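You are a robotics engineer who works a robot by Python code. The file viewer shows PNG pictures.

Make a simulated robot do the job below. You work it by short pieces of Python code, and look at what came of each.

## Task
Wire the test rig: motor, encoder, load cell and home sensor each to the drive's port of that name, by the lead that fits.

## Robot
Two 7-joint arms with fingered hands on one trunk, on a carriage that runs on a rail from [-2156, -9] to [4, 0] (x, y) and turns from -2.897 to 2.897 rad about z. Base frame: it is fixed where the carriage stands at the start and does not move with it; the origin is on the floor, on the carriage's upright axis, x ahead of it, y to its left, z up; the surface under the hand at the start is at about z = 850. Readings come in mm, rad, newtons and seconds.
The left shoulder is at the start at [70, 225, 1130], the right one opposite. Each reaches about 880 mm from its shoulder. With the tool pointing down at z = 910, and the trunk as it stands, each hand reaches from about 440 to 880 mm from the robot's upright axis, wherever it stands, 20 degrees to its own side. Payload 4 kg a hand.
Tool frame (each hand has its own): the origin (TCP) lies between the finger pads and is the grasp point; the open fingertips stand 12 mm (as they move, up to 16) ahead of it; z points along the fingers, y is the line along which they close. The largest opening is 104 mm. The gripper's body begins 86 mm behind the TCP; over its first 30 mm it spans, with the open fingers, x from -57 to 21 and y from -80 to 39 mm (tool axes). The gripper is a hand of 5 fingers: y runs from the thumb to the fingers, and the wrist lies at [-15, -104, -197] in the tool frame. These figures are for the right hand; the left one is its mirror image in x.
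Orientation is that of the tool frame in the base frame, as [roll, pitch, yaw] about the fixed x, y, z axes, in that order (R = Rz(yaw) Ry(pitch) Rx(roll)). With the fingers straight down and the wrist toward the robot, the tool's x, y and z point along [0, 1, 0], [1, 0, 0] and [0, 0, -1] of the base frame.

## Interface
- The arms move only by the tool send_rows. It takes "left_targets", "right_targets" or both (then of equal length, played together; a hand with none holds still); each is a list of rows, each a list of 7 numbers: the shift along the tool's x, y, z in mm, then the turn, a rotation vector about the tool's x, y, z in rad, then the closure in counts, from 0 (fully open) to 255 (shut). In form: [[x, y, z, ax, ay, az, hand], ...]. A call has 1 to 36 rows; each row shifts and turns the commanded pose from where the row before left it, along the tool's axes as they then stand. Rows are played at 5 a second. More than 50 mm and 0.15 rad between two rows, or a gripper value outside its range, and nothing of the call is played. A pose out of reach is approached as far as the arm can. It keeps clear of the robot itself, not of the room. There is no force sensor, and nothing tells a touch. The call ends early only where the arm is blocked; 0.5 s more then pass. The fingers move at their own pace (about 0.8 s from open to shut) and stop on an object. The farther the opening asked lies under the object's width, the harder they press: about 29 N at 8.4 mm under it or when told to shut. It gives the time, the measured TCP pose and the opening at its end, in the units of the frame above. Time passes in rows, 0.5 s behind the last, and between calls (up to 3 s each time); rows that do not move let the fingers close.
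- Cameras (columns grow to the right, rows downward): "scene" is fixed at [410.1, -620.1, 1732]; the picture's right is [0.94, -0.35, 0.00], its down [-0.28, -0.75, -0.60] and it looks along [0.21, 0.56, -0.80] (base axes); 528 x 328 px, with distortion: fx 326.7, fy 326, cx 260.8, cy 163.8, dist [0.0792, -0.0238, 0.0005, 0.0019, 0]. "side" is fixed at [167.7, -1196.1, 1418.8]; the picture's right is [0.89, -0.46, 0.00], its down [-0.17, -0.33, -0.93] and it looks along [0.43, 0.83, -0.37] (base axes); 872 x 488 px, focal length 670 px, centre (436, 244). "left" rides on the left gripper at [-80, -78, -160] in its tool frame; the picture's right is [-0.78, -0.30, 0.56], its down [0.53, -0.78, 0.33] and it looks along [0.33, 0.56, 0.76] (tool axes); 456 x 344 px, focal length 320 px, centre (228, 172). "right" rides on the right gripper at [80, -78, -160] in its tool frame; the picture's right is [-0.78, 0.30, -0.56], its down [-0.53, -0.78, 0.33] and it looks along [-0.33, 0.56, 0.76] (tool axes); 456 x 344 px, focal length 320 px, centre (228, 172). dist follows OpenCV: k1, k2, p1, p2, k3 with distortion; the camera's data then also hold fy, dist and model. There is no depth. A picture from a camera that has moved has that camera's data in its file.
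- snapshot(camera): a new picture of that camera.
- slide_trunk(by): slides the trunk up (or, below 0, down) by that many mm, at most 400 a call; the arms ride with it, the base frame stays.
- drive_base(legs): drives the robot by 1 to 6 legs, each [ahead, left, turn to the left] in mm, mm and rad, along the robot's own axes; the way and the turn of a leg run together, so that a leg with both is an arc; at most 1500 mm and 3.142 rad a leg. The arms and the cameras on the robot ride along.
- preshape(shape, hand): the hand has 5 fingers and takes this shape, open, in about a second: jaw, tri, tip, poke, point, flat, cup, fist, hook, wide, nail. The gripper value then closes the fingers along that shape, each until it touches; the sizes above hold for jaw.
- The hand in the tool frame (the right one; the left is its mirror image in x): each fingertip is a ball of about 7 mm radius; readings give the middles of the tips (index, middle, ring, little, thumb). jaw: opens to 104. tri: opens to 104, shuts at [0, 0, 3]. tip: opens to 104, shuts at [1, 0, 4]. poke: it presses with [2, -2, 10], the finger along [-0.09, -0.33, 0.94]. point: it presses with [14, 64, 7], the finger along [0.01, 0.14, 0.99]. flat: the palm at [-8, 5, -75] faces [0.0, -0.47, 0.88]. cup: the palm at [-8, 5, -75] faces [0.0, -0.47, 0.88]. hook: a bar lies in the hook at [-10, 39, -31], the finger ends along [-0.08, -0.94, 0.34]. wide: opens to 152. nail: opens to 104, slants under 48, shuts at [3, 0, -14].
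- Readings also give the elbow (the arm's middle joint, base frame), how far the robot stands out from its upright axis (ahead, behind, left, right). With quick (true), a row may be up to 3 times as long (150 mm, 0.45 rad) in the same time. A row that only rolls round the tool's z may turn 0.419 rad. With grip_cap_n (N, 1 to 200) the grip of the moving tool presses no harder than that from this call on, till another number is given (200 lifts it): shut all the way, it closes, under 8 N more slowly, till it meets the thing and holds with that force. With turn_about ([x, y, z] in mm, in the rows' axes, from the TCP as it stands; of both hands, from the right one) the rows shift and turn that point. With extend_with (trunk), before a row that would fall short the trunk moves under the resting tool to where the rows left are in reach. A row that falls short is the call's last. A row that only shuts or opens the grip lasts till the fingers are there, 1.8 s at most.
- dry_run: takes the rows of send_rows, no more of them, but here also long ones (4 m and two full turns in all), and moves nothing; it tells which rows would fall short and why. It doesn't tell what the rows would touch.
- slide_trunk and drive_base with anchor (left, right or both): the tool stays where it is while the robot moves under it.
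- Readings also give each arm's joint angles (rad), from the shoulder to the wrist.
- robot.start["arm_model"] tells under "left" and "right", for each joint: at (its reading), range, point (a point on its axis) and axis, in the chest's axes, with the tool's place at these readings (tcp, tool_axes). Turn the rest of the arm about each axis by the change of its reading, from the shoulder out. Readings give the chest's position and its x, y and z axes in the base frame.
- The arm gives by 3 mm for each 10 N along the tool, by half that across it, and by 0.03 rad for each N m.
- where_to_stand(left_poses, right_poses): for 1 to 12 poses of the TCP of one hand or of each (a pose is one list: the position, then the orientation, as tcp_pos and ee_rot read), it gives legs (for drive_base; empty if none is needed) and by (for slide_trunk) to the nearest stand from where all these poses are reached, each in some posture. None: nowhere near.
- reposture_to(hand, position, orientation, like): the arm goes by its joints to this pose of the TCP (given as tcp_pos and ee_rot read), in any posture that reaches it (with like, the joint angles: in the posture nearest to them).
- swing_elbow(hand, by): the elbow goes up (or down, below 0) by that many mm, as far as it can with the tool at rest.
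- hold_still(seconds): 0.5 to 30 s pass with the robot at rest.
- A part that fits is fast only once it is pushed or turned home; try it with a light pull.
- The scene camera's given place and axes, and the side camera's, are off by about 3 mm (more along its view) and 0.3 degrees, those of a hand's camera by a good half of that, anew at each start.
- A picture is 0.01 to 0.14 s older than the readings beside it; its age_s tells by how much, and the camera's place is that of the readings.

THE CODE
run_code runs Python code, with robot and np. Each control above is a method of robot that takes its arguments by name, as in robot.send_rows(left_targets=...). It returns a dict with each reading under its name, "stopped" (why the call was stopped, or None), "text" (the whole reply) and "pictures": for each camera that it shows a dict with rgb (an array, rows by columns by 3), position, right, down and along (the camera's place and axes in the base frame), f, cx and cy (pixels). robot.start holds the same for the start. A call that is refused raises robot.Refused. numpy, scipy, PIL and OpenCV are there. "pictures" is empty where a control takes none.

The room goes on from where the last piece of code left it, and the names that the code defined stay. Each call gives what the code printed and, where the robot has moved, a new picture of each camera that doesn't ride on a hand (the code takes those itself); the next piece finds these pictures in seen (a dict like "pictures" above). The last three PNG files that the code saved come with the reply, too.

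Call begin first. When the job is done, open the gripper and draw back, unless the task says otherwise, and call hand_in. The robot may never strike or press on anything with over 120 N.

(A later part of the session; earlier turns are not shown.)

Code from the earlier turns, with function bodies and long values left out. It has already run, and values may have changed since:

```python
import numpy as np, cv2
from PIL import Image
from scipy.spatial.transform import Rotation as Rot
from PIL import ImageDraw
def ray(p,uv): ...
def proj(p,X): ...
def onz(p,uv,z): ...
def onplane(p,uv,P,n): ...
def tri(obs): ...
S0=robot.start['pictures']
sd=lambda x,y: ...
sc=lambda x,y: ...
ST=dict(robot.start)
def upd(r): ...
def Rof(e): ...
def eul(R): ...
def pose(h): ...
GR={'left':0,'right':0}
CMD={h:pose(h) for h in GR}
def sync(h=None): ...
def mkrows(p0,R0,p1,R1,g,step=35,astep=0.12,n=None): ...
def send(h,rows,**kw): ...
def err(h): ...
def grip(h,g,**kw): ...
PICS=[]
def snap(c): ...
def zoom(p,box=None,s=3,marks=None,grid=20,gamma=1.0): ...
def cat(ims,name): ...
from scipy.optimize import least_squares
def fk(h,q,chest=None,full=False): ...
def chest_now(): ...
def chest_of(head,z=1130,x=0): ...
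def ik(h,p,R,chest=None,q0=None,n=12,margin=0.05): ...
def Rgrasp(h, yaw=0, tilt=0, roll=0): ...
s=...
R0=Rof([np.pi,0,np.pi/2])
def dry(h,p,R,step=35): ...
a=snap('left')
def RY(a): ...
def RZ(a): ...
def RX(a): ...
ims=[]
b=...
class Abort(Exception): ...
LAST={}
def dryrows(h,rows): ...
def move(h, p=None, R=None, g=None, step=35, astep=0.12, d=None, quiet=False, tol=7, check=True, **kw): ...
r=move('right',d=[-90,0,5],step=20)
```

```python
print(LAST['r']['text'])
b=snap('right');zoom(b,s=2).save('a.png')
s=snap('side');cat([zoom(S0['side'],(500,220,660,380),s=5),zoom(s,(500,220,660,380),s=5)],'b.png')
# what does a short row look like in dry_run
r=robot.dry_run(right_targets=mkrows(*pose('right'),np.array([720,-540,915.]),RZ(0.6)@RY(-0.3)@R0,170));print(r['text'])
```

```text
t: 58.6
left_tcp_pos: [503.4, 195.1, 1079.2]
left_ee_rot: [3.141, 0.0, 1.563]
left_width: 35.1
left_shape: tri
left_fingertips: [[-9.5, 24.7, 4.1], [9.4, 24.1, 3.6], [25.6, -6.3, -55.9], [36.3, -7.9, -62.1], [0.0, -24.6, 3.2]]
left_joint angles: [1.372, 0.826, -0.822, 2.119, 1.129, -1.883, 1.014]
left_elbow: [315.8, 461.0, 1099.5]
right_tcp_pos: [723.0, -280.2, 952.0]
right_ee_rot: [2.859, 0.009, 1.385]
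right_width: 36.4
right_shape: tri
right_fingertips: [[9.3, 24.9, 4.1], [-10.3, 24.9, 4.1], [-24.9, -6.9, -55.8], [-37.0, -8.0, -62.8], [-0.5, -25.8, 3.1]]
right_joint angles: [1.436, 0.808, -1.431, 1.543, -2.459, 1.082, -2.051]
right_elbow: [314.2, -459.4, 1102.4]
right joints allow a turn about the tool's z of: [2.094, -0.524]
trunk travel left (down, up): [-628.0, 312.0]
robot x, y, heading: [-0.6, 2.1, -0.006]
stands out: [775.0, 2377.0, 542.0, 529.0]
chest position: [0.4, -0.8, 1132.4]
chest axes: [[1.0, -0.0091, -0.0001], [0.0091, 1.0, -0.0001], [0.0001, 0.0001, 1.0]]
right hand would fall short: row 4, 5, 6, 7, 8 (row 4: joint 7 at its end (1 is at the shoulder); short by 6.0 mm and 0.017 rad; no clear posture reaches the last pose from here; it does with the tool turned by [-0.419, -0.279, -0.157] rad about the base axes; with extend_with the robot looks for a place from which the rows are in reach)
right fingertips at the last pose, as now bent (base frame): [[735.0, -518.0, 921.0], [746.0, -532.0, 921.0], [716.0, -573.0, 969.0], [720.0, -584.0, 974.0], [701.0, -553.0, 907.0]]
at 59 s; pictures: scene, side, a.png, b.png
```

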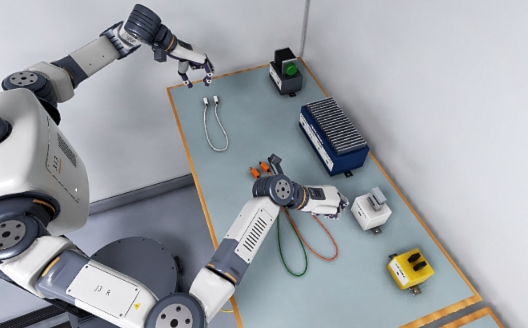

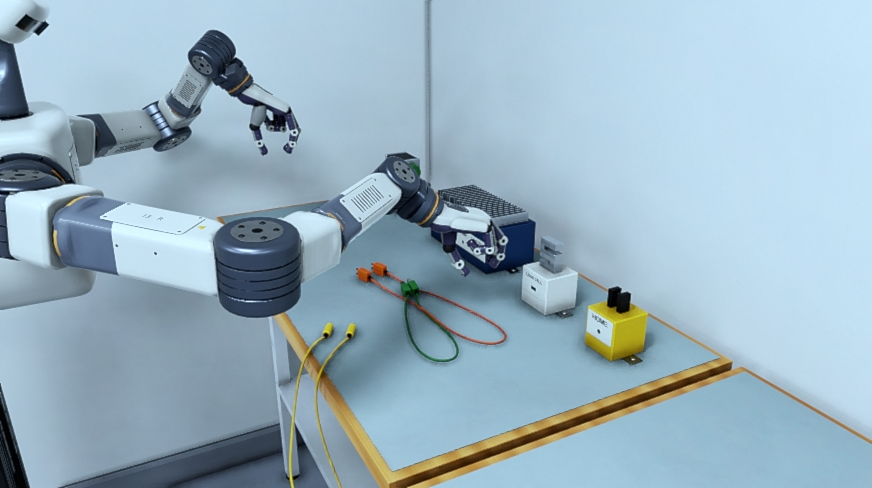

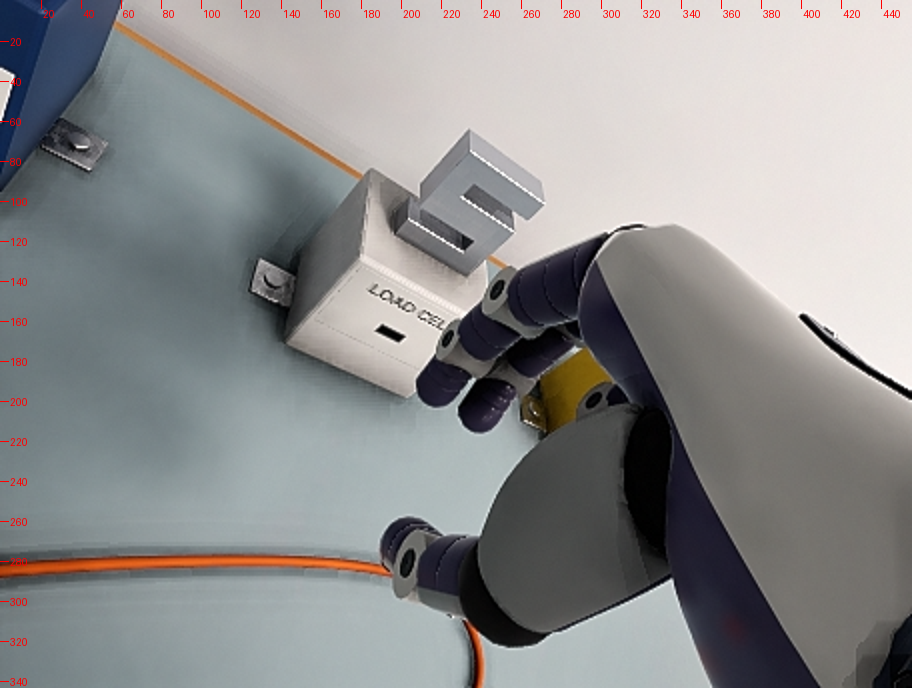

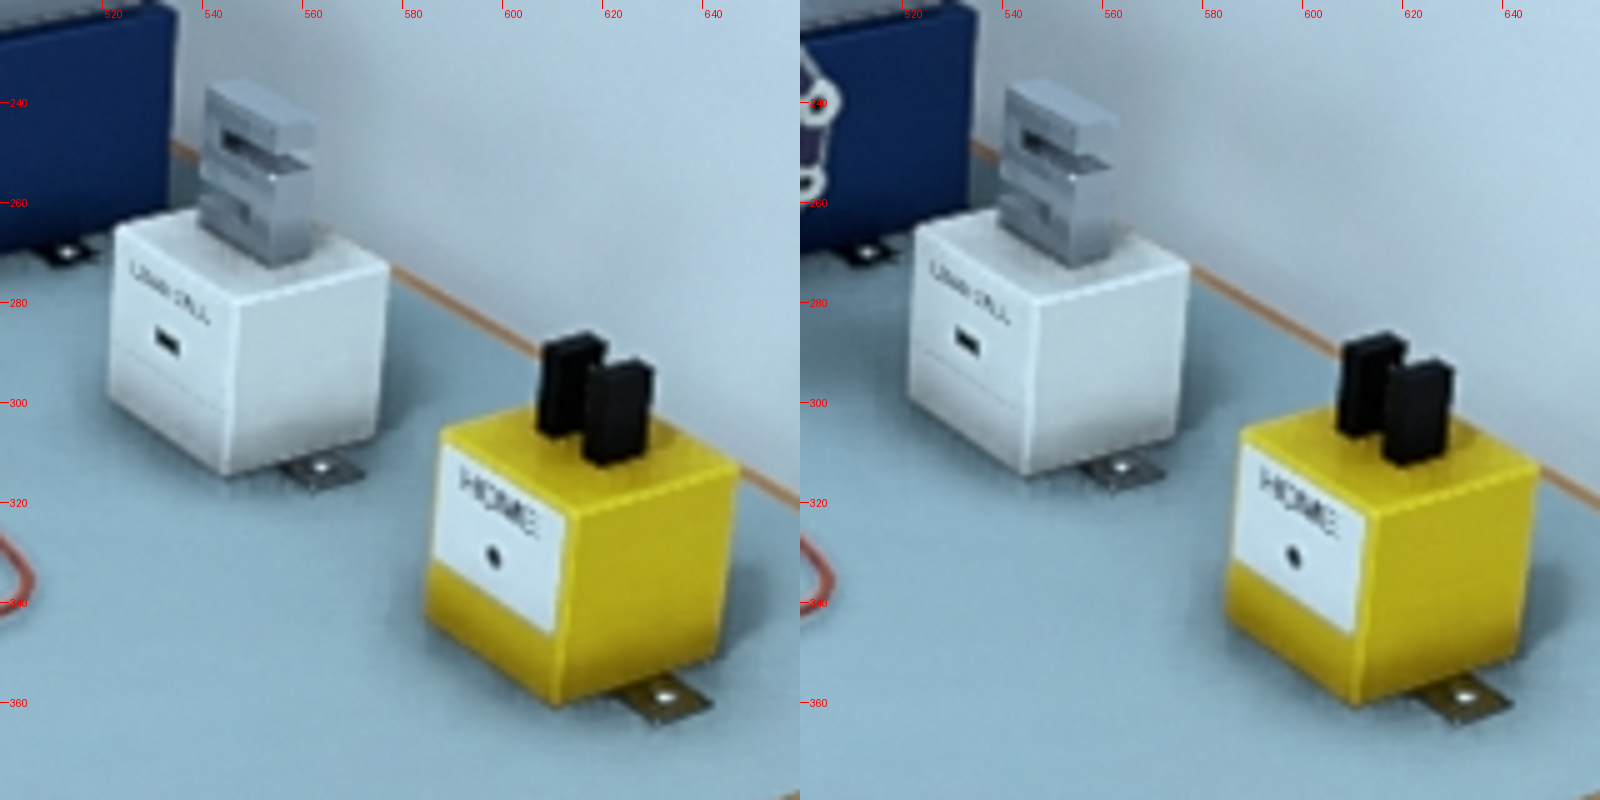

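```python
from scipy import ndimage as ndi
def blob(p,uv,rad=14,maxd=9):
    g=p['rgb'].astype(float).mean(2)
    u,v=int(round(uv[0])),int(round(uv[1]))
    if u<4 or v<4 or u>g.shape[1]-5 or v>g.shape[0]-5: return None
    x0,y0=max(0,u-rad),max(0,v-rad)
    w=g[y0:v+rad+1,x0:u+rad+1]
    bg=np.percentile(w,70);lo=w.min()
    if bg-lo<60: return None
    L,n=ndi.label(w<(bg+lo)/2)
    best=None
    for i in range(1,n+1):
        m=L==i
        if m.sum()<4 or m[0].any() or m[-1].any() or m[:,0].any() or m[:,-1].any(): continue
        if w[m].min()>lo+0.25*(bg-lo): continue
        md=ndi.binary_dilation(m,iterations=1,structure=np.ones((3,3)))
        ring=ndi.binary_dilation(md,iterations=2)&~md
        b2=np.median(w[ring]);l2=np.percentile(w[m],25)
        W=np.clip((b2-w)/(b2-l2),0,1)*md
        yy,xx=np.mgrid[:w.shape[0],:w.shape[1]]
        c=np.array([(W*xx).sum()/W.sum()+x0,(W*yy).sum()/W.sum()+y0])
        dd=np.linalg.norm(c-uv)
        if dd<maxd and (best is None or dd<best[0]): best=(dd,c,W.sum())
    return None if best is None else best[1]
FEAT={'d_enc':[834,90,888],'d_mot1':[834,33.5,888.5],'d_mot2':[834,22,888.5],'d_home':[834,-33,888.5],'d_lc':[834,-93.6,888.5],'lc':[834,-294.5,888.5],'home':[834,-474,888.5]}
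FEAT={k:np.array(v,float) for k,v in FEAT.items()}
OBS=[]
ims=[]
for p in PICS:
    if p['cam']!='right' or p['id'] in (2,4,16,17): continue
    ms=[]
    for k,X in FEAT.items():
        uv=proj(p,X);c=blob(p,uv,rad=20)
        if c is not None:
            print(p['id'],k,c,c-uv);OBS.append((p['id'],k,c));ms.append(c)
```

```text
0 lc [193.08  67.85] [ 0.52 -0.08]
7 lc [305.57  46.6 ] [ 0.93 -0.39]
7 home [382.57 120.19] [1.37 0.14]
8 lc [344.23  82.71] [1.97 1.86]
8 home [426.86 162.08] [2.16 2.27]
9 d_lc [295.84  24.36] [1.91 1.79]
9 lc [397.35 123.57] [1.92 1.54]
10 d_mot1 [61.62 65.68] [3.42 5.58]
10 d_mot2 [74.14 74.21] [1.79 4.4 ]
10 d_home [137.05 117.02] [2.68 4.64]
10 d_lc [196.04 157.11] [2.61 4.19]
11 d_mot1 [62.68 41.86] [-0.53  0.45]
11 d_mot2 [71.32 49.93] [-1.49 -0.47]
11 d_home [118.33  93.74] [-0.26  0.5 ]
11 d_lc [169.09 141.06] [0.48 1.02]
11 lc [330.96 293.13] [-0.44  0.76]
12 lc [186.87 157.88] [2.29 1.74]
13 home [177.44 147.92] [3.49 0.83]
14 lc [16.55 12.53] [ 0.8  -0.18]
14 home [198.25 147.25] [3.42 1.7 ]
15 lc [ 78.86 163.99] [2.27 3.64]
18 lc [194.65 166.27] [0.47 1.72]
at 59 s; pictures: none, as the robot has not moved
```

```python
CAL={'right':np.zeros(6),'left':np.zeros(6),'side':np.zeros(6),'scene':np.zeros(6)}
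def calp(p,c=None,extra=None):
    c=CAL[p['cam']] if c is None else c
    M=np.stack([p['right'],p['down'],p['along']],1)
    U,_,Vt=np.linalg.svd(M);M=U@Vt
    q=dict(p);q['position']=p['position']+M@c[:3]
    M2=M@Rot.from_rotvec(c[3:]/1000).as_matrix()
    if extra is not None:
        t=p['tcp'][0];E=Rot.from_rotvec(extra[3:]/1000).as_matrix()
        q['position']=t+E@(q['position']-t)+extra[:3];M2=E@M2
    q['right'],q['down'],q['along']=M2.T
    return q
def bundle(OBS,cams=('right',),sp=0.3,sr=1.5,verbose=True,spx=0.25):
    ids=sorted({o[0] for o in OBS if PICS[o[0]]['cam'] in GR});fs=sorted({o[1] for o in OBS})
    nc=6*len(cams);nf=3*len(fs)
    def unpack(x):
        return {c:x[6*i:6*i+6] for i,c in enumerate(cams)},{f:x[nc+3*i:nc+3*i+3] for i,f in enumerate(fs)},{d:x[nc+nf+6*i:nc+nf+6*i+6] for i,d in enumerate(ids)}
    def f(x):
        C,F,E=unpack(x);r=[];cache={}
        for i,k,uv in OBS:
            if i not in cache: cache[i]=calp(PICS[i],C[PICS[i]['cam']],E.get(i))
            r+=list((proj(cache[i],F[k])-uv)/spx)
        for c in cams: r+=list(C[c]/(np.array([1.7,1.7,2.5,3,3,3]) if c in GR else np.array([3,3,5,5,5,5])))
        for k in fs: r+=list((F[k]-FEAT[k])/10)
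        for d in ids: r+=list(E[d]/np.array([sp]*3+[sr]*3))
        return np.array(r)
    x0=np.r_[np.concatenate([CAL[c] for c in cams]),np.concatenate([FEAT[k] for k in fs]),np.zeros(6*len(ids))]
    s=least_squares(f,x0)
    C,F,E=unpack(s.x);sd_=np.sqrt(np.diag(np.linalg.inv(s.jac.T@s.jac)));sC,sF,_=unpack(sd_)
    if verbose:
        print('chi2',2*s.cost,'dof',len(s.fun)-len(x0))
        for c in cams: print(c,C[c],'+-',sC[c])
        for k in fs: print(k,F[k],'+-',sF[k])
        if verbose>1:
            for d in ids: print(d,E[d])
    return C,F,E
C,F,E=bundle(OBS,verbose=2)
for i in [0,7,10,11,13]:
    p=PICS[i];t,R=p['tcp'];M=np.stack([p['right'],p['down'],p['along']],1)
    print(i,R.T@(p['position']-t),(R.T@M).T.ravel()*1000,p['age_s'])
```

```text
chi2 61.44160661682929 dof 44
right [-0.48 -3.77 -1.52 -5.62  1.2  -3.74] +- [1.4  1.2  0.77 1.55 1.5  1.13]
d_home [828.64 -34.38 891.87] +- [1.09 1.23 1.65]
d_lc [830.04 -94.25 891.42] +- [1.02 1.28 1.58]
d_mot1 [828.2   30.55 891.75] +- [1.24 1.19 1.75]
d_mot2 [828.32  20.56 891.73] +- [1.21 1.19 1.73]
home [ 833.99 -475.61  891.07] +- [1.45 1.23 1.33]
lc [ 832.46 -294.33  890.97] +- [1.08 1.17 1.31]
0 [ 0.03  0.03  0.02  0.22 -0.45  0.27]
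7 [-0.16 -0.25 -0.08 -0.54  0.93 -2.59]
8 [ 0.1   0.14 -0.07  0.16  0.39  1.8 ]
9 [ 0.06 -0.13 -0.15  1.04  1.06 -0.13]
10 [ 0.15  0.45  0.09  0.12 -0.36  1.33]
11 [-0.17 -0.53  0.21 -1.53 -0.4  -1.78]
12 [-0.04  0.38 -0.15  0.13  0.34  0.87]
13 [-0.23 -0.39 -0.17 -0.34  0.51 -0.74]
14 [ 0.17  0.08 -0.07 -0.7   0.08  0.05]
15 [ 0.08  0.61  0.06  0.93 -0.16  0.38]
18 [ 0.03 -0.39  0.27 -0.69 -0.78 -1.06]
0 [  79.    -77.12 -160.  ] [-775.21  294.93 -558.65 -535.35 -776.14  333.1  -335.32  557.18  759.58] 0.08
7 [  80.9   -77.52 -160.3 ] [-775.71  294.93 -557.85 -535.05 -776.14  333.6  -334.72  557.18  759.88] 0.063
10 [  78.53  -77.98 -159.46] [-776.01  295.78 -557.05 -535.06 -776.49  332.9  -334.1   556.32  760.9 ] 0.087
11 [  79.8   -77.33 -160.54] [-776.23  297.96 -555.55 -535.27 -777.12  331.01 -333.06  554.42  762.79] 0.091
13 [  79.4   -78.23 -159.98] [-775.69  294.46 -558.17 -534.31 -777.22  332.45 -335.86  556.09  760.16] 0.085
at 59 s; pictures: none, as the robot has not moved
```

```python
def drive(turn,ahead=0,**kw):
    r=upd(robot.drive_base(legs=[[ahead,0,turn]],**kw));sync()
    print('base',ST['robot x, y, heading'],'chest',ST['chest position'],'L',ST['left_tcp_pos'],ST['left_elbow'],'R',ST['right_tcp_pos'],ST['right_elbow'])
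    if r.get('stopped'): raise Abort(r['text'])
    return r
def look(c,wait=0.5):
    if wait: upd(robot.hold_still(seconds=wait))
    return snap(c)
def staged(h,p,R,n=3,ymax=480,**kw):
    p0,Ra=pose(h);rv=Rot.from_matrix(Ra.T@R).as_rotvec();p=np.array(p,float)
    for i in range(1,n+1):
        move(h,p0+(p-p0)*i/n,Ra@Rot.from_rotvec(rv*i/n).as_matrix(),**kw)
        if ST['left_elbow'][1]>ymax: raise Abort('left elbow near wall')
sync()
move('right',[520,-330,1080],RZ(-0.2)@R0)
drive(-0.55)
staged('left',[540,330,960],RZ(0.0)@R0,n=3)
a=look('left');zoom(a,s=3).save('a.png');print(a['id'])
```

```text
right at [ 518.6 -332.9 1078.1] err [-1.4 -2.9 -1.9] [5 2 5] w 36.4 elb [202.9, -535.8, 1156.0]
base [-3.1, -2.6, -0.545] chest [0.7, -0.5, 1132.4] L [533.0, -89.7, 1080.2] [505.0, 236.8, 1097.7] R [278.6, -549.5, 1080.4] [-97.6, -563.5, 1156.8]
left at [ 530.1   51.5 1039.1] err [-5.23  1.3  -1.03] [-1 -1  6] w 35.1 elb [413.0, 401.7, 1123.4]
left at [ 544.1  190.1 1001.5] err [ 6.43 -0.    1.43] [-1  5 -8] w 35.1 elb [255.5, 481.5, 1186.7]
Traceback (most recent call last):
  File "code15", line 18, in <module>
    staged('left',[540,330,960],RZ(0.0)@R0,n=3)
    ~~~~~~^^^^^^^^^^^^^^^^^^^^^^^^^^^^^^^^^^^^^
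  File "code15", line 14, in staged
    if ST['left_elbow'][1]>ymax: raise Abort('left elbow near wall')
                                 ^^^^^^^^^^^^^^^^^^^^^^^^^^^^^^^^^^^
Abort: left elbow near wall
at 66 s; pictures: scene, side
```

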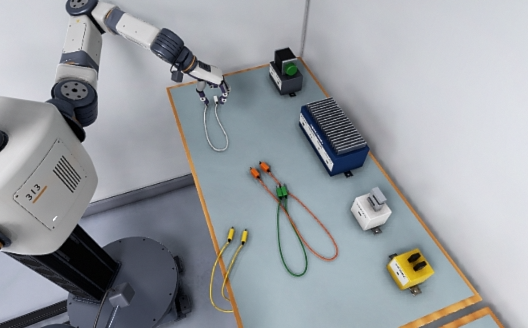

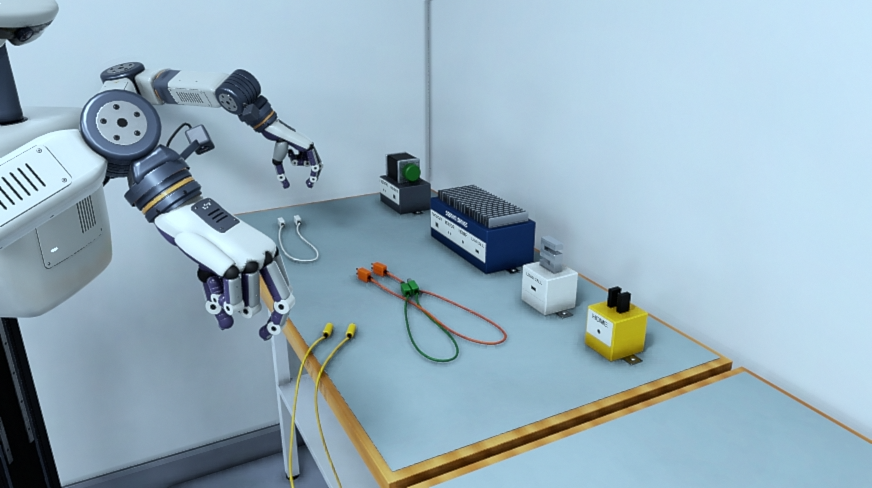

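```python
sc1=seen['scene'];sd1=seen['side']
zoom(sc1,(60,150,220,250),s=8,grid=10).save('a.png')
o1,d1=ray(sc1,(305,20));o2,d2=ray(sd1,(428,80))
t=np.linalg.solve(np.stack([d1[:2],-d2[:2]],1),(o2-o1)[:2]);print('corner',o1+t[0]*d1)
for uv in [(100,211),(190,185)]: print(onz(sc1,uv,0))
upd(robot.hold_still(seconds=1));print(pose('left')[0],ST['left_elbow'],ST['left_joint angles'],ST['stands out'])
```

```text
corner [1037.22  540.1   989.58]
[-146.29  603.05    0.  ]
[386.92 597.45   0.  ]
[ 544.   189.8 1001.8] [255.5, 481.5, 1186.7] [1.162, 1.965, -0.991, 2.374, 1.326, -1.168, 0.909] [583.0, 2093.0, 618.0, 1346.0]
at 67 s; pictures: scene, side, a.png
```

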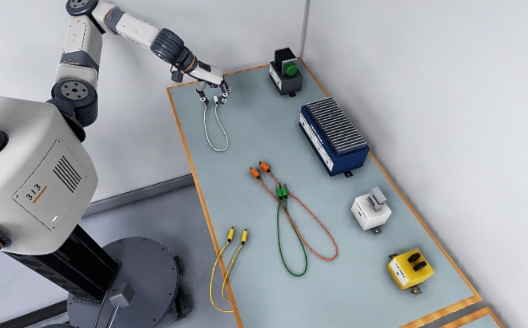

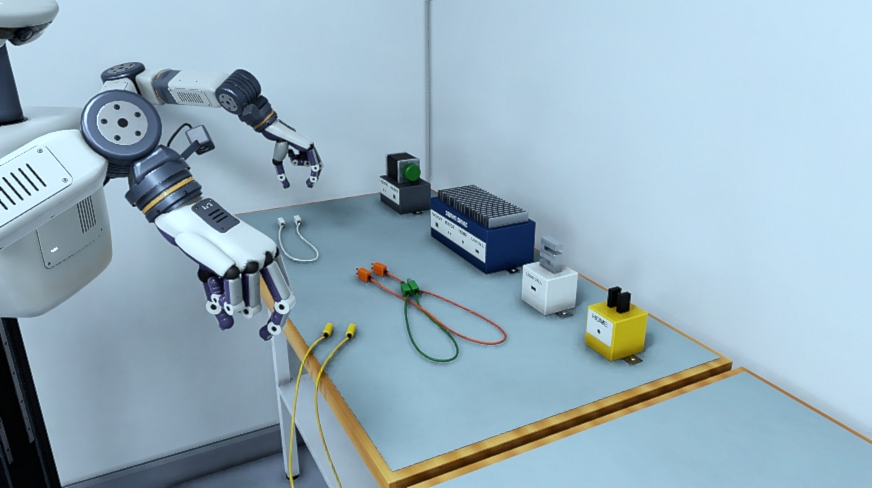

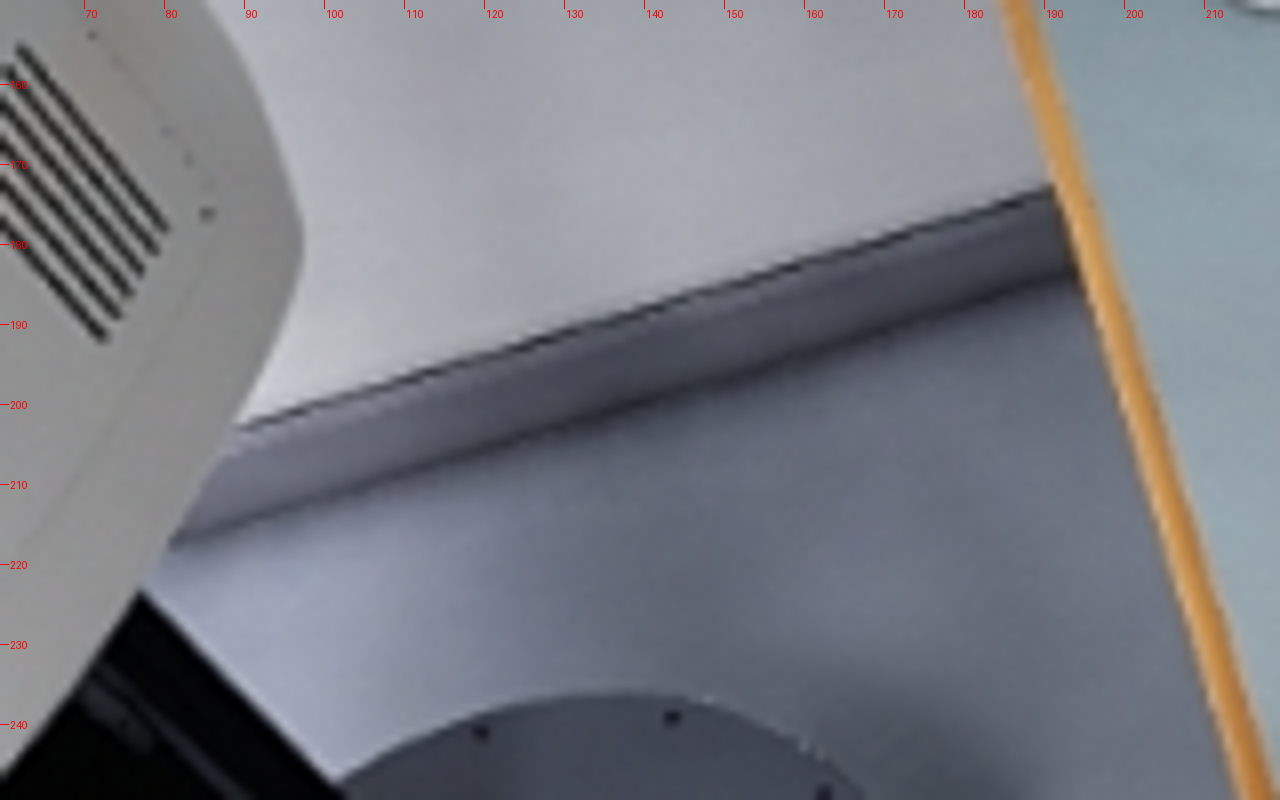

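```python
_mk=mkrows
def mkrows(p0,R0,p1,R1,g,step=35,astep=0.12,n=None):
    rows=_mk(p0,R0,p1,R1,g,step,astep,n)
    if len(rows)<=34: rows+= [[0,0,0,0,0,0,g]]*2
    return rows
move('left',[540,330,960],R0)
move('left',[520,410,925],R0)
a=look('left');print(a['id'])
move('left',[560,430,915],RZ(-0.7)@R0)
b=look('left');print(b['id'])
zoom(a,(156,0,456,300),s=4).save('a.png');zoom(b,(156,0,456,300),s=4).save('b.png')
```

```text
left at [538.4 327.5 959.8] err [-1.6 -2.5 -0.2] [ 2 -3  3] w 35.1 elb [151.7, 488.9, 1205.0]
left at [517.4 412.4 924.7] err [-2.6  2.4 -0.3] [ 4 -3  3] w 35.1 elb [107.0, 482.3, 1204.2]
20
left at [560.7 429.9 915.7] err [ 0.7 -0.1  0.7] [-6  6 -8] w 35.1 elb [170.9, 495.2, 1140.8]
21
at 73 s; pictures: scene, side, a.png, b.png
```

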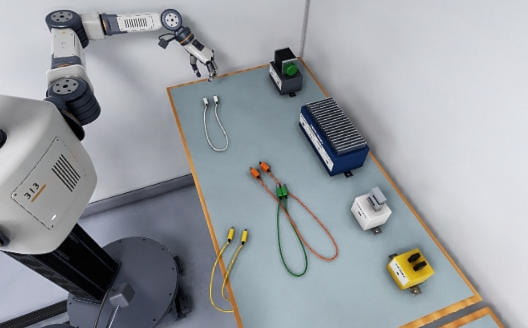

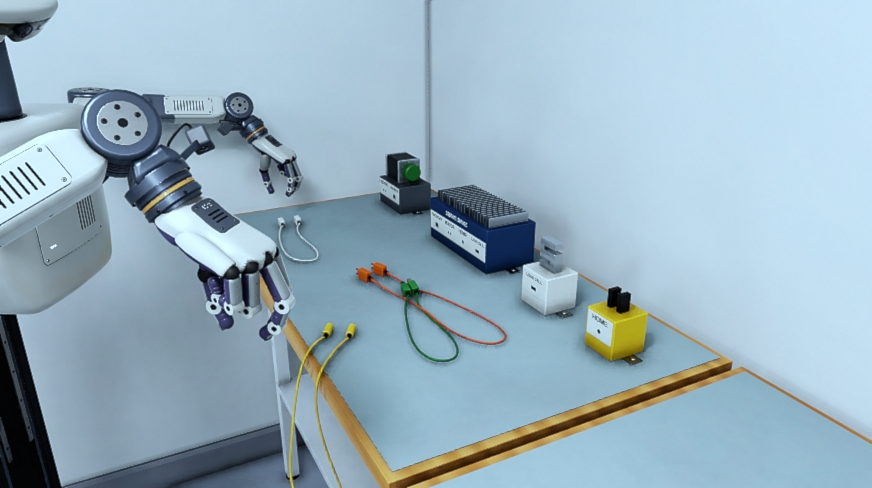

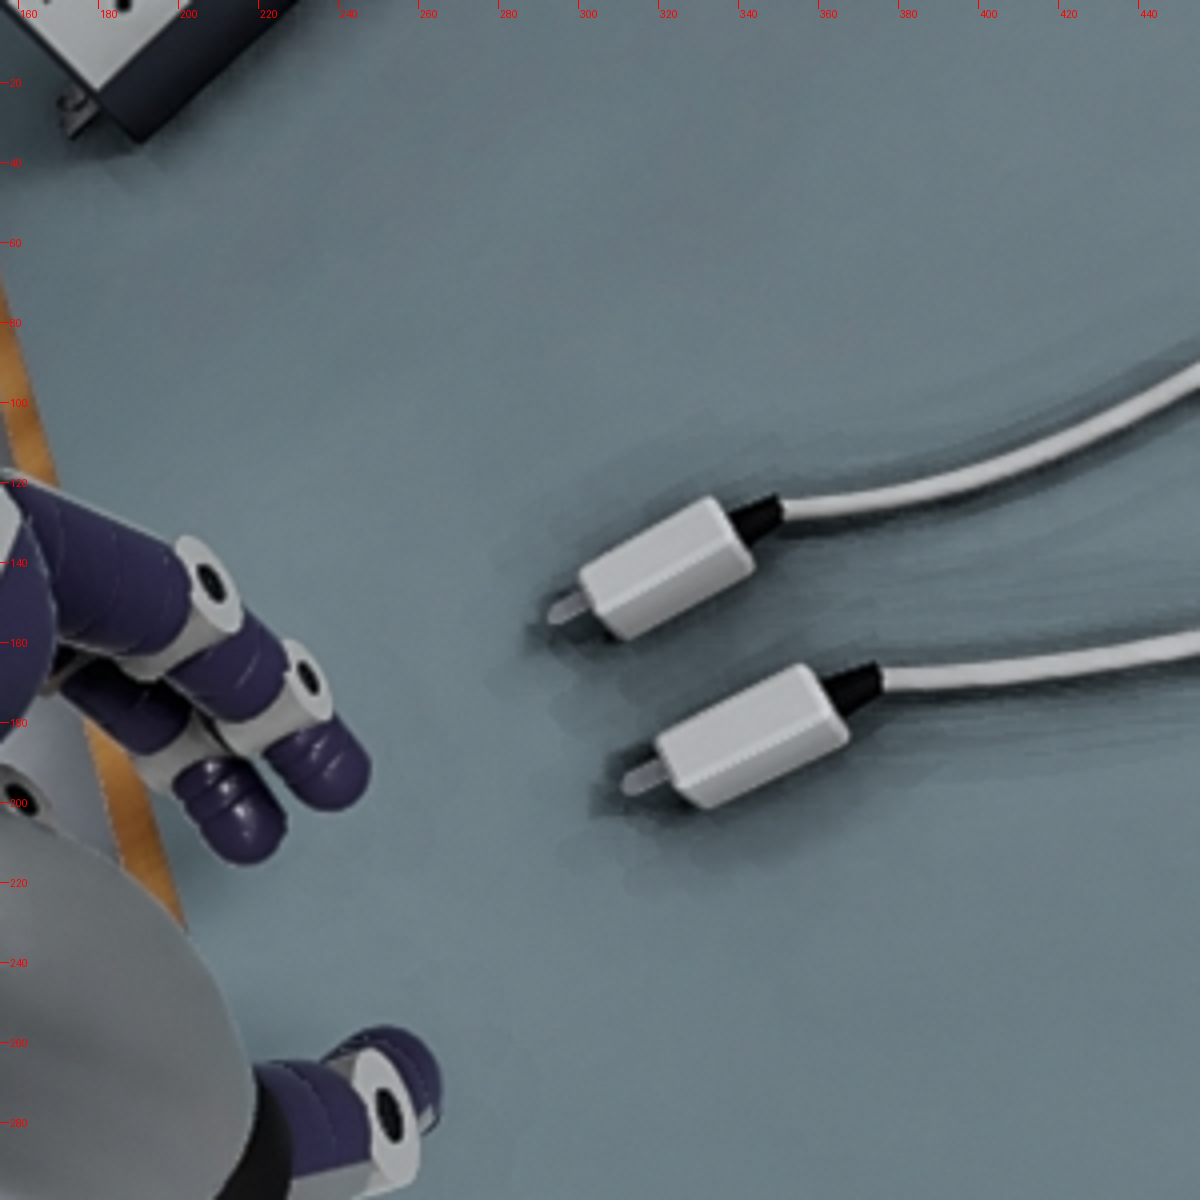

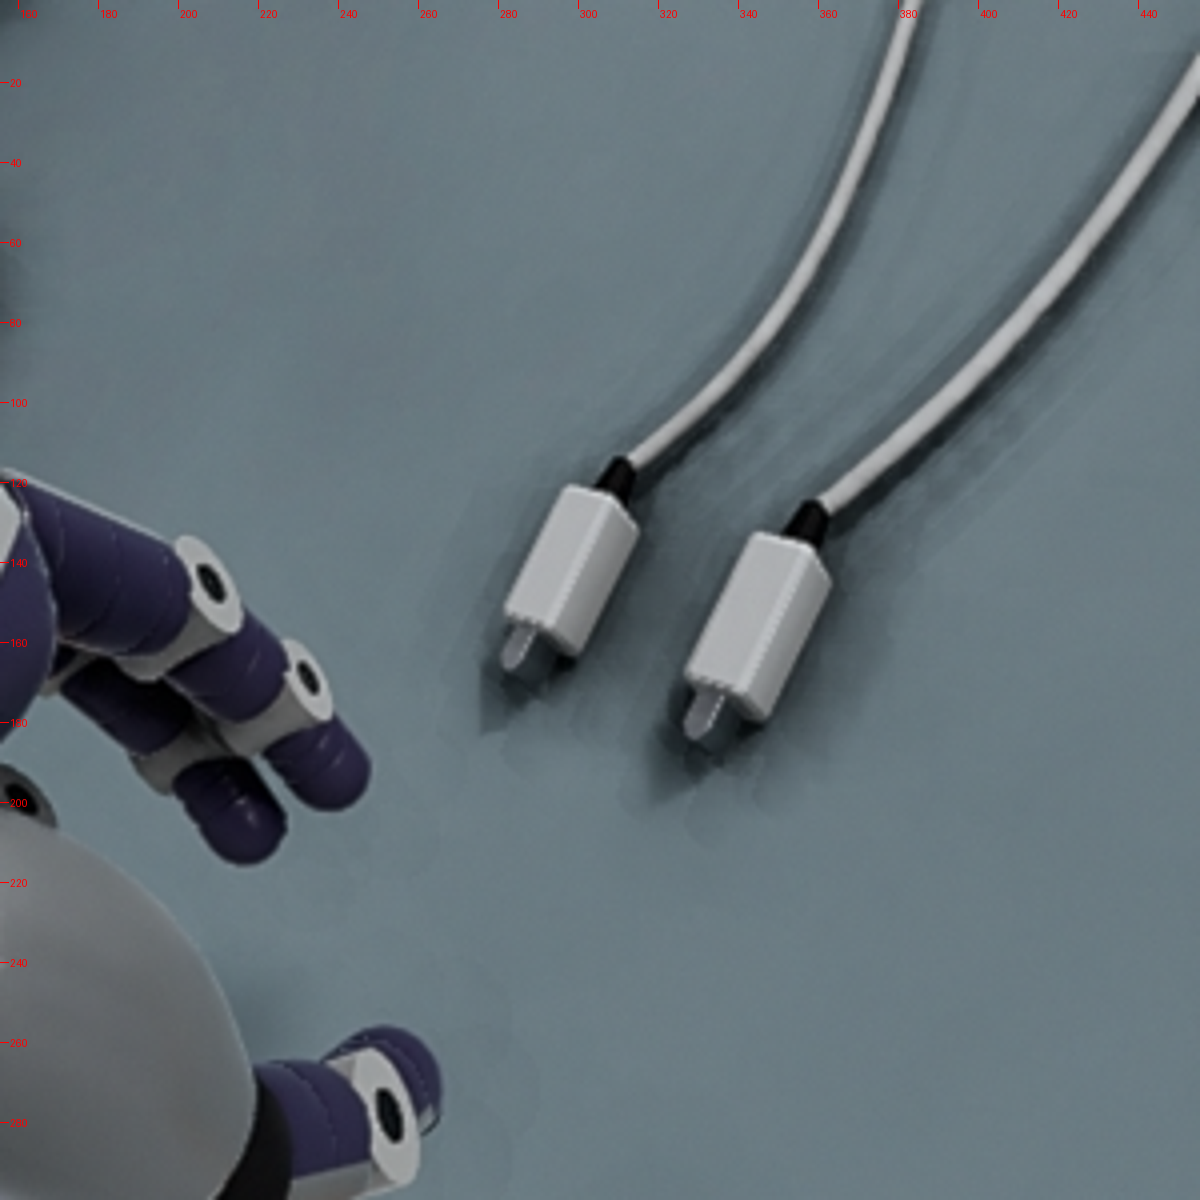

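```python
ims=[]
move('left',[640,400,950],RZ(-0.3)@R0)
for p,R in [([740,410,925],RZ(-0.15)@RY(-0.45)@R0),([735,400,925],RZ(-0.6)@RY(-0.3)@R0),([735,150,925],RZ(-0.3)@RY(-0.5)@R0),([735,60,925],RZ(-0.5)@RY(-0.3)@R0)]:
    move('left',p,R)
    b=look('left');ims.append(zoom(b,s=2));print(b['id'])
cat(ims[:2],'a.png');cat(ims[2:],'b.png')
```

```text
left at [639.  399.5 951.4] err [-1.  -0.5  1.4] [ 3 -1  4] w 35.1 elb [228.5, 490.3, 1165.1]
left at [740.6 408.4 922.5] err [ 0.6 -1.6 -2.5] [-7 -1 -5] w 35.1 elb [262.2, 484.4, 1149.1]
22
left at [736.7 400.3 924.5] err [ 1.7  0.3 -0.5] [-1  0  0] w 35.1 elb [297.1, 474.9, 1114.5]
23
left at [733.6 153.3 925.5] err [-1.4  3.3  0.5] [ 4 -2  4] w 35.1 elb [348.6, 447.3, 1124.2]
24
left at [735.2  60.5 924.4] err [ 0.2  0.5 -0.6] [-5  0 -4] w 35.1 elb [412.4, 400.7, 1127.2]
25
at 82 s; pictures: scene, side, a.png, b.png
```

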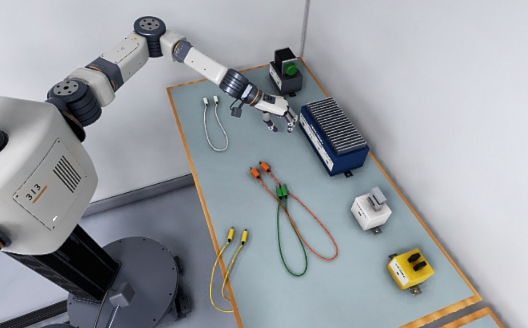

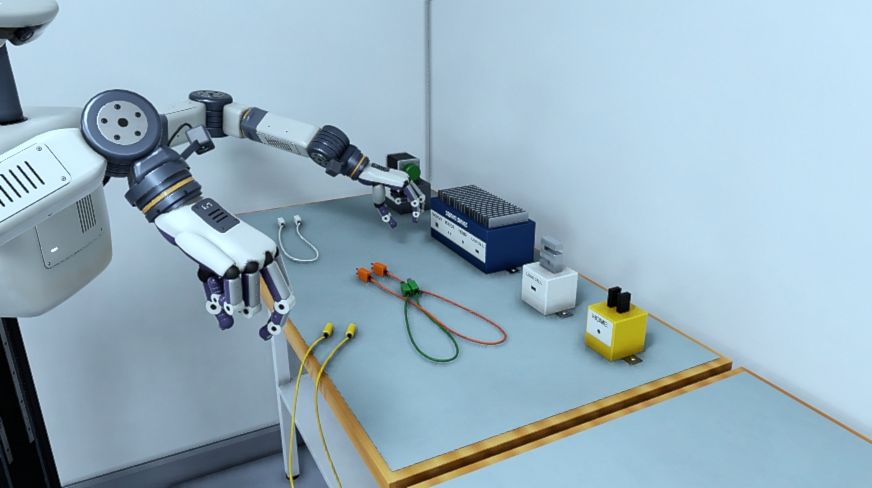

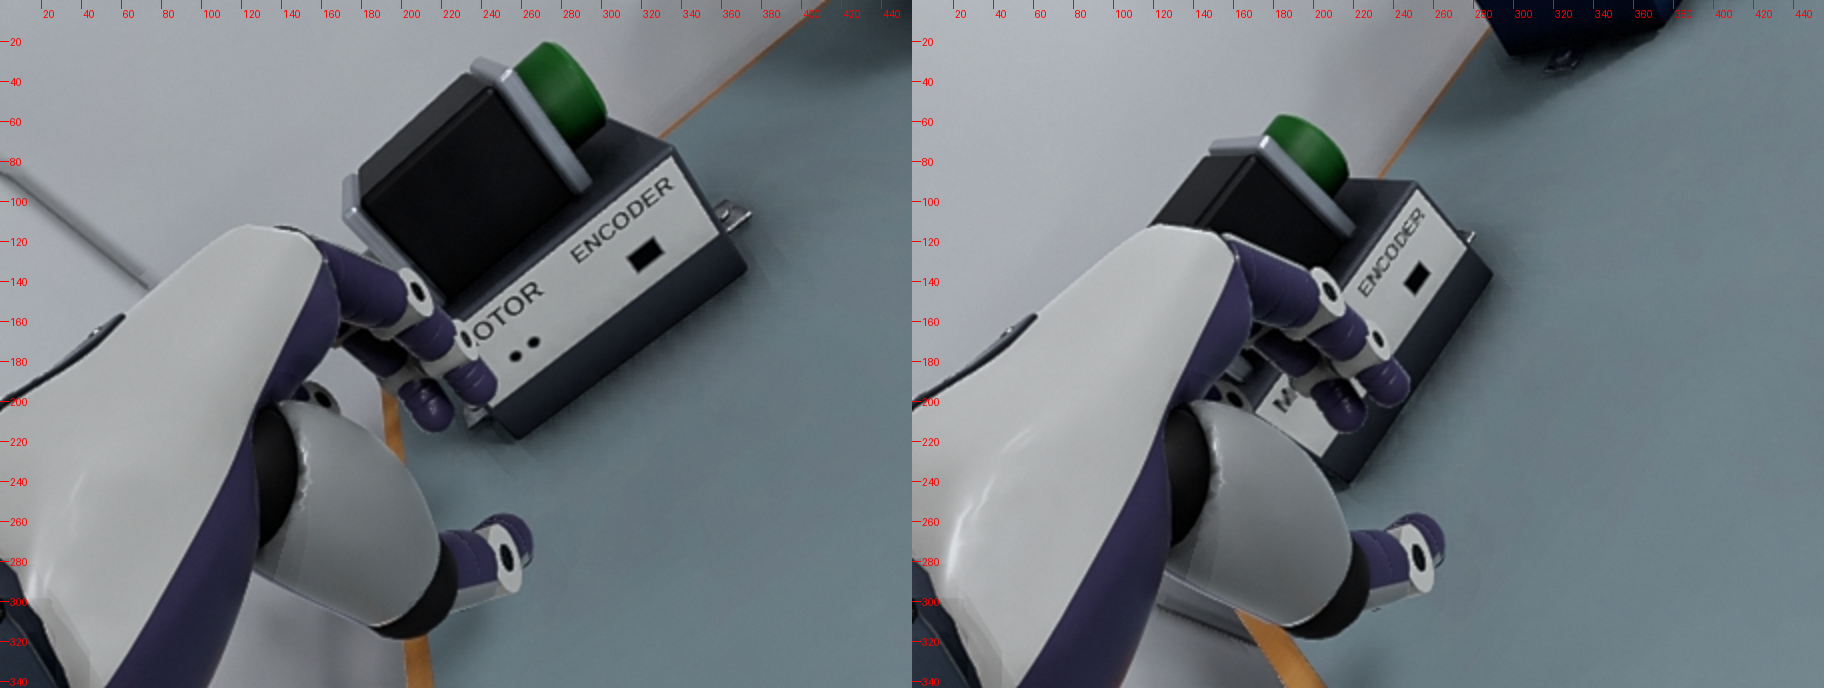

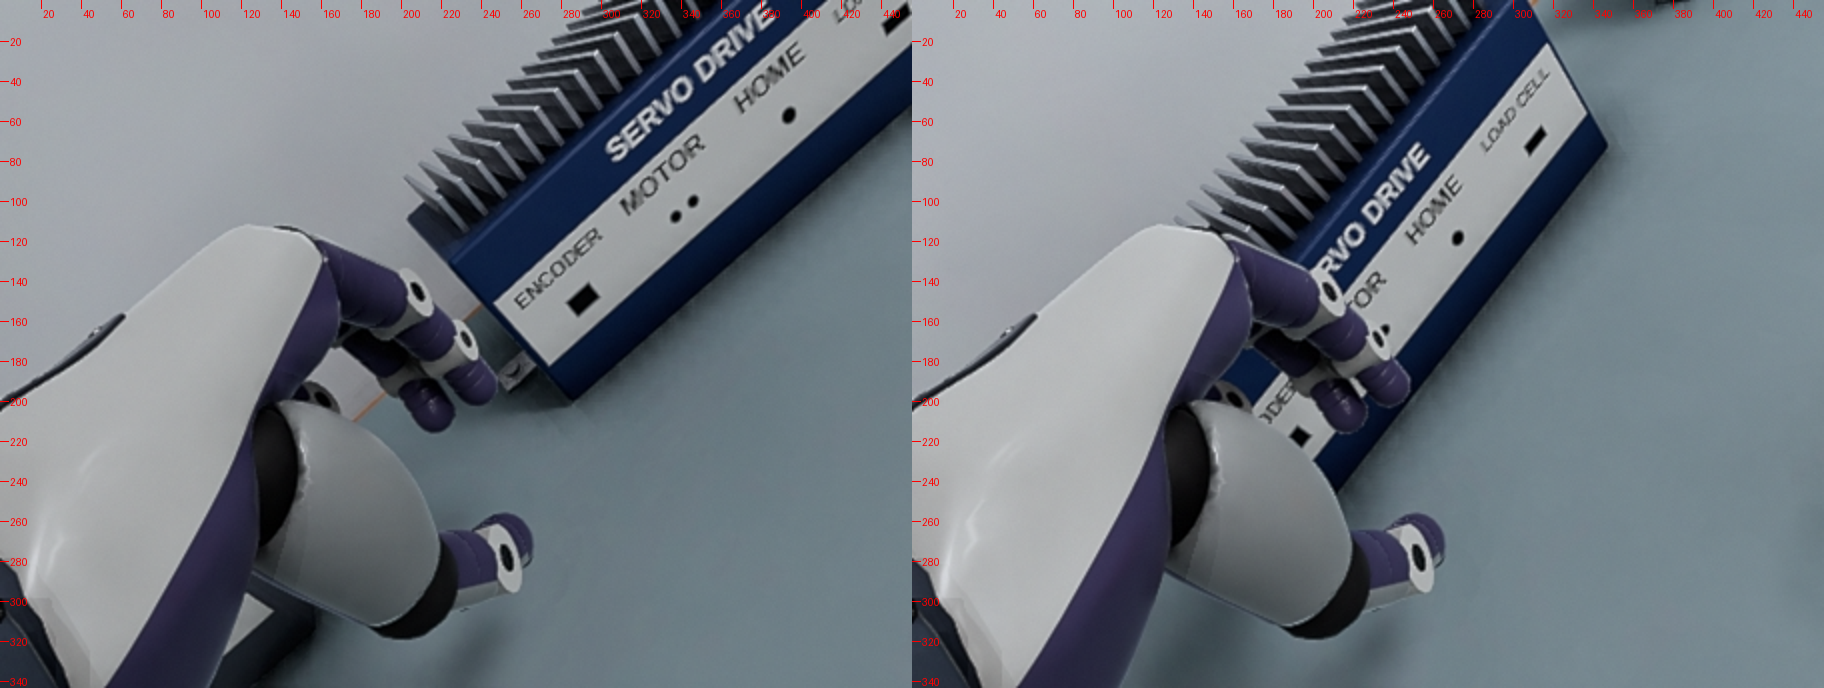

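```python
FEAT.update({'m_enc':np.array([833,325,889.]),'m_mot1':np.array([833,390,889.]),'m_mot2':np.array([833,380,889.])})
FEAT['d_mot1']=np.array([832,31.5,889.]);FEAT['d_mot2']=np.array([832,21.5,889.]);FEAT['d_enc']=np.array([832,88,889.])
OBS=[o for o in OBS if PICS[o[0]]['cam']=='right']
def addobs(p,keys=None,maxd=7,verbose=True):
    for k in (keys or FEAT):
        q=calp(p)
        if (FEAT[k]-q['position'])@q['along']<50: continue
        uv=proj(q,FEAT[k]);c=blob(p,uv,rad=18,maxd=maxd)
        if c is not None:
            if verbose: print(p['id'],k,c,c-uv)
            OBS.append((p['id'],k,c))
for i,keys in [(22,['m_enc','m_mot1','m_mot2']),(23,['m_enc']),(24,['d_enc','d_mot1','d_mot2','d_home','d_lc']),(25,['d_enc','d_home','d_lc']),(6,['d_enc'])]:
    addobs(PICS[i],keys)
print([(p['id'],p['cam']) for p in PICS])
# nominal mount from the mean of the readings
MNT={}
for h in GR:
    ps=[p for p in PICS if p['cam']==h]
    T=np.array([p['tcp'][1].T@(p['position']-p['tcp'][0]) for p in ps])
    Ms=Rot.from_matrix([p['tcp'][1].T@np.stack([p['right'],p['down'],p['along']],1) for p in ps])
    MNT[h]=(np.median(T,0),Ms.mean().as_matrix());print(h,MNT[h][0],T.std(0),(Ms*Ms.mean().inv()).as_rotvec().std(0)*1000)
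```

```text
22 m_enc [322.26 127.07] [ 2.81 -0.53]
22 m_mot1 [257.38 177.74] [-1.43  3.17]
22 m_mot2 [266.41 170.7 ] [-1.36  3.08]
24 d_enc [291.07 149.46] [ 4.12 -2.23]
24 d_mot1 [337.49 107.89] [ 3.01 -1.41]
24 d_mot2 [346.08 100.2 ] [ 3.04 -1.47]
24 d_home [394.04  57.27] [ 4.89 -2.53]
24 d_lc [447.84   9.02] [ 4.81 -2.73]
25 d_home [272.44 118.6 ] [ 4.41 -3.68]
25 d_lc [311.25  69.85] [ 4.12 -3.88]
6 d_enc [277.52  22.27] [ 2.03 -2.09]
[(0, 'right'), (1, 'side'), (2, 'right'), (3, 'side'), (4, 'right'), (5, 'side'), (6, 'left'), (7, 'right'), (8, 'right'), (9, 'right'), (10, 'right'), (11, 'right'), (12, 'right'), (13, 'right'), (14, 'right'), (15, 'right'), (16, 'right'), (17, 'right'), (18, 'right'), (19, 'side'), (20, 'left'), (21, 'left'), (22, 'left'), (23, 'left'), (24, 'left'), (25, 'left')]
left [ -79.58  -77.15 -160.45] [1.02 0.67 0.92] [0.78 1.35 1.22]
right [  79.8  -77.2 -160. ] [0.94 0.81 0.37] [1.31 1.29 0.71]
at 82 s; pictures: none, as the robot has not moved
```

```python
def basep(p,w=0.5):
    if p['cam'] not in GR: return p
    t,R=p['tcp'];T,Mm=MNT[p['cam']]
    M=Rot.from_matrix(np.stack([p['right'],p['down'],p['along']],1));M2=Rot.from_matrix(R@Mm)
    Ma=(Rot.from_rotvec((M2*M.inv()).as_rotvec()*w)*M).as_matrix()
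    q=dict(p);q['position']=(1-w)*p['position']+w*(t+R@T);q['right'],q['down'],q['along']=Ma.T
    return q
_calp=calp
WMIX=0.5
def calp(p,c=None,extra=None):
    key=('base',WMIX)
    if key not in p: p[key]=basep({k:v for k,v in p.items() if isinstance(k,str)},WMIX)
    return _calp(p[key],c,extra)
for i,k,uv in [(23,'m_enc',(252,138)),(25,'d_enc',(193.5,218))]:
    OBS.append((i,k,blob(PICS[i],np.array(uv))))
for WMIX in [0,1,0.5]:
    print('mix',WMIX);C,F,E=bundle(OBS,cams=('right','left'),sp=0.5,sr=1.5)
```

```text
mix 0
chi2 66.62805186379939 dof 70
right [-0.23 -0.86 -1.1  -5.36 -0.11 -4.02] +- [1.17 1.05 0.87 1.66 1.61 1.23]
left [-0.58  1.14 -3.22 -2.88  0.17  0.6 ] +- [1.08 1.18 1.27 2.46 2.45 1.9 ]
d_enc [838.31  83.85 882.94] +- [1.94 1.08 1.46]
d_home [829.98 -35.65 888.49] +- [1.19 1.07 1.27]
d_lc [830.44 -96.21 888.56] +- [1.15 1.15 1.27]
d_mot1 [829.33  29.9  888.42] +- [1.31 1.02 1.3 ]
d_mot2 [829.44  19.79 888.41] +- [1.29 1.03 1.29]
home [ 832.06 -476.96  889.3 ] +- [1.49 1.18 1.2 ]
lc [ 830.65 -295.74  889.28] +- [1.05 1.08 1.09]
m_enc [816.84 325.02 896.16] +- [3.54 1.23 2.75]
m_mot1 [831.18 393.74 887.02] +- [8.49 1.79 5.24]
m_mot2 [831.34 383.52 886.97] +- [8.53 1.53 5.26]
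mix 1
chi2 64.13173882777937 dof 70
right [-0.35 -0.95 -2.03 -4.42  2.03 -3.81] +- [1.17 1.05 0.87 1.66 1.62 1.23]
left [-0.55  0.59 -4.61 -2.25 -1.35  1.4 ] +- [1.08 1.18 1.27 2.46 2.45 1.89]
d_enc [838.46  83.48 884.45] +- [1.96 1.08 1.46]
d_home [829.99 -35.87 890.11] +- [1.19 1.07 1.28]
d_lc [830.59 -96.47 890.08] +- [1.15 1.15 1.27]
d_mot1 [829.39  29.6  890.05] +- [1.32 1.02 1.3 ]
d_mot2 [829.49  19.51 890.04] +- [1.29 1.03 1.29]
home [ 830.64 -475.76  891.68] +- [1.48 1.18 1.19]
lc [ 829.59 -295.6   891.23] +- [1.05 1.08 1.08]
m_enc [827.69 322.   890.67] +- [3.6  1.24 2.78]
m_mot1 [831.88 392.44 887.81] +- [8.5  1.8  5.22]
m_mot2 [831.99 382.15 887.77] +- [8.54 1.53 5.24]
mix 0.5
chi2 55.44445396060905 dof 70
right [-0.29 -0.91 -1.57 -4.9   0.96 -3.91] +- [1.17 1.05 0.87 1.66 1.61 1.23]
left [-0.56  0.87 -3.92 -2.57 -0.59  1.  ] +- [1.08 1.18 1.27 2.46 2.45 1.9 ]
d_enc [838.38  83.66 883.7 ] +- [1.95 1.08 1.46]
d_home [829.97 -35.76 889.31] +- [1.19 1.07 1.28]
d_lc [830.51 -96.33 889.33] +- [1.15 1.15 1.27]
d_mot1 [829.35  29.75 889.25] +- [1.31 1.02 1.3 ]
d_mot2 [829.45  19.65 889.23] +- [1.29 1.03 1.29]
home [ 831.35 -476.36  890.5 ] +- [1.48 1.18 1.19]
lc [ 830.12 -295.67  890.26] +- [1.05 1.08 1.08]
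m_enc [822.26 323.5  893.41] +- [3.57 1.23 2.76]
m_mot1 [831.53 393.09 887.41] +- [8.49 1.79 5.23]
m_mot2 [831.66 382.83 887.37] +- [8.53 1.53 5.25]
at 82 s; pictures: none, as the robot has not moved
```

```python
OBS=[o for o in OBS if not(o[0]==25 and o[1]=='d_enc')]
def bundle(OBS,cams=('right','left'),sp=0.4,sr=1.3,verbose=True,spx=0.25,plane=True):
    ids=sorted({o[0] for o in OBS if PICS[o[0]]['cam'] in GR});fs=sorted({o[1] for o in OBS})
    nc=6*len(cams);nf=3*len(fs)
    def unpack(x):
        return {c:x[6*i:6*i+6] for i,c in enumerate(cams)},{f:x[nc+3*i:nc+3*i+3] for i,f in enumerate(fs)},{d:x[nc+nf+6*i:nc+nf+6*i+6] for i,d in enumerate(ids)}
    def f(x):
        C,F,E=unpack(x);r=[];cache={}
        for i,k,uv in OBS:
            if i not in cache: cache[i]=calp(PICS[i],C[PICS[i]['cam']],E.get(i))
            r+=list((proj(cache[i],F[k])-uv)/spx)
        for c in cams: r+=list(C[c]/(np.array([1.7,1.7,2.5,3,3,3]) if c in GR else np.array([3,3,5,5,5,5])))
        for k in fs: r+=list((F[k]-FEAT[k])/10)
        for d in ids: r+=list(E[d]/np.array([sp]*3+[sr]*3))
        if plane:
            zm=np.mean([F[k][2] for k in fs]);xm=np.mean([F[k][0] for k in fs])
            for k in fs: r+=[(F[k][2]-zm)/0.15,(F[k][0]-xm)/0.7]
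        return np.array(r)
    x0=np.r_[np.concatenate([CAL[c] for c in cams]),np.concatenate([FEAT[k] for k in fs]),np.zeros(6*len(ids))]
    s=least_squares(f,x0)
    C,F,E=unpack(s.x);sd_=np.sqrt(np.diag(np.linalg.inv(s.jac.T@s.jac)));sC,sF,_=unpack(sd_)
    if verbose:
        print('chi2',2*s.cost,'dof',len(s.fun)-len(x0))
        for c in cams: print(c,C[c],'+-',sC[c])
        for k in fs: print(k,F[k],'+-',sF[k])
    return C,F,E
C,F,E=bundle(OBS);CAL.update(C);FEAT.update(F)
def rect(p,O,U,V,w,h,s=12,extra=None,gamma=1):
    q=calp(p,extra=extra)
    a,b=np.meshgrid((np.arange(int(w*s))+.5)/s-w/2,(np.arange(int(h*s))+.5)/s-h/2)
    X=np.array(O)+a[...,None]*np.array(U)+b[...,None]*np.array(V)
    uv=proj(q,X.reshape(-1,3)).reshape(*a.shape,2).astype(np.float32)
    im=cv2.remap(p['rgb'],uv[...,0],uv[...,1],cv2.INTER_CUBIC)
    if gamma!=1: im=(255*(im/255.)**gamma).astype(np.uint8)
    return im
def ticks(im,s,step=5,org=(0,0)):
    I=Image.fromarray(im);D=ImageDraw.Draw(I);H,W=im.shape[:2]
    for k in range(-100,101):
        x=W/2+k*step*s;y=H/2+k*step*s
        if 0<=x<W: D.line([(x,0),(x,10 if k else H)],fill=(255,0,0));D.text((x+2,10),str(k*step),fill=(255,0,0))
        if 0<=y<H: D.line([(0,y),(10 if k else W,y)],fill=(255,0,0));D.text((12,y-4),str(k*step),fill=(255,0,0))
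    return I
ims=[]
for i,k in [(22,'m_enc'),(24,'d_enc'),(10,'d_lc'),(12,'lc'),(10,'d_home'),(10,'d_mot1')]:
    im=rect(PICS[i],FEAT[k],[0,-1,0],[0,0,-1],28,20,s=10,extra=E[i]);ims.append(ticks(im,10))
    g=im.mean(2);m=g<(np.percentile(g,70)+g.min())/2;L,n=ndi.label(m);m=L==L[100,140]
    print(k,m[95:105].sum(1).mean()/10,m[:,135:145].sum(0).mean()/10)
cat(ims,'a.png')
```

```text
chi2 78.2031382800024 dof 88
right [-0.45 -0.81 -1.71 -5.23  0.13 -2.29] +- [1.05 0.91 0.71 1.45 1.26 0.97]
left [-1.17  0.22 -3.43 -3.53  0.47  1.89] +- [1.01 1.09 1.12 2.33 2.36 1.66]
d_enc [829.43  84.91 889.81] +- [0.91 0.97 1.01]
d_home [829.46 -35.67 889.82] +- [0.81 0.92 1.01]
d_lc [829.84 -96.06 889.79] +- [0.79 0.93 1.01]
d_mot1 [829.11  29.79 889.84] +- [0.85 0.92 1.01]
d_mot2 [829.18  19.7  889.83] +- [0.84 0.92 1.01]
home [ 830.76 -476.08  889.92] +- [0.88 0.99 1.  ]
lc [ 829.93 -295.47  889.88] +- [0.77 0.91 1.  ]
m_enc [829.15 322.12 889.84] +- [0.89 0.95 1.01]
m_mot1 [829.04 392.13 889.8 ] +- [0.93 1.06 1.01]
m_mot2 [829.06 381.99 889.8 ] +- [0.92 1.04 1.01]
m_enc 13.330000000000002 9.26
d_enc 13.180000000000001 9.190000000000001
d_lc 13.819999999999999 6.08
lc 13.830000000000002 6.1
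d_home 7.37 6.970000000000001
d_mot1 5.63 5.3
at 82 s; pictures: a.png
```

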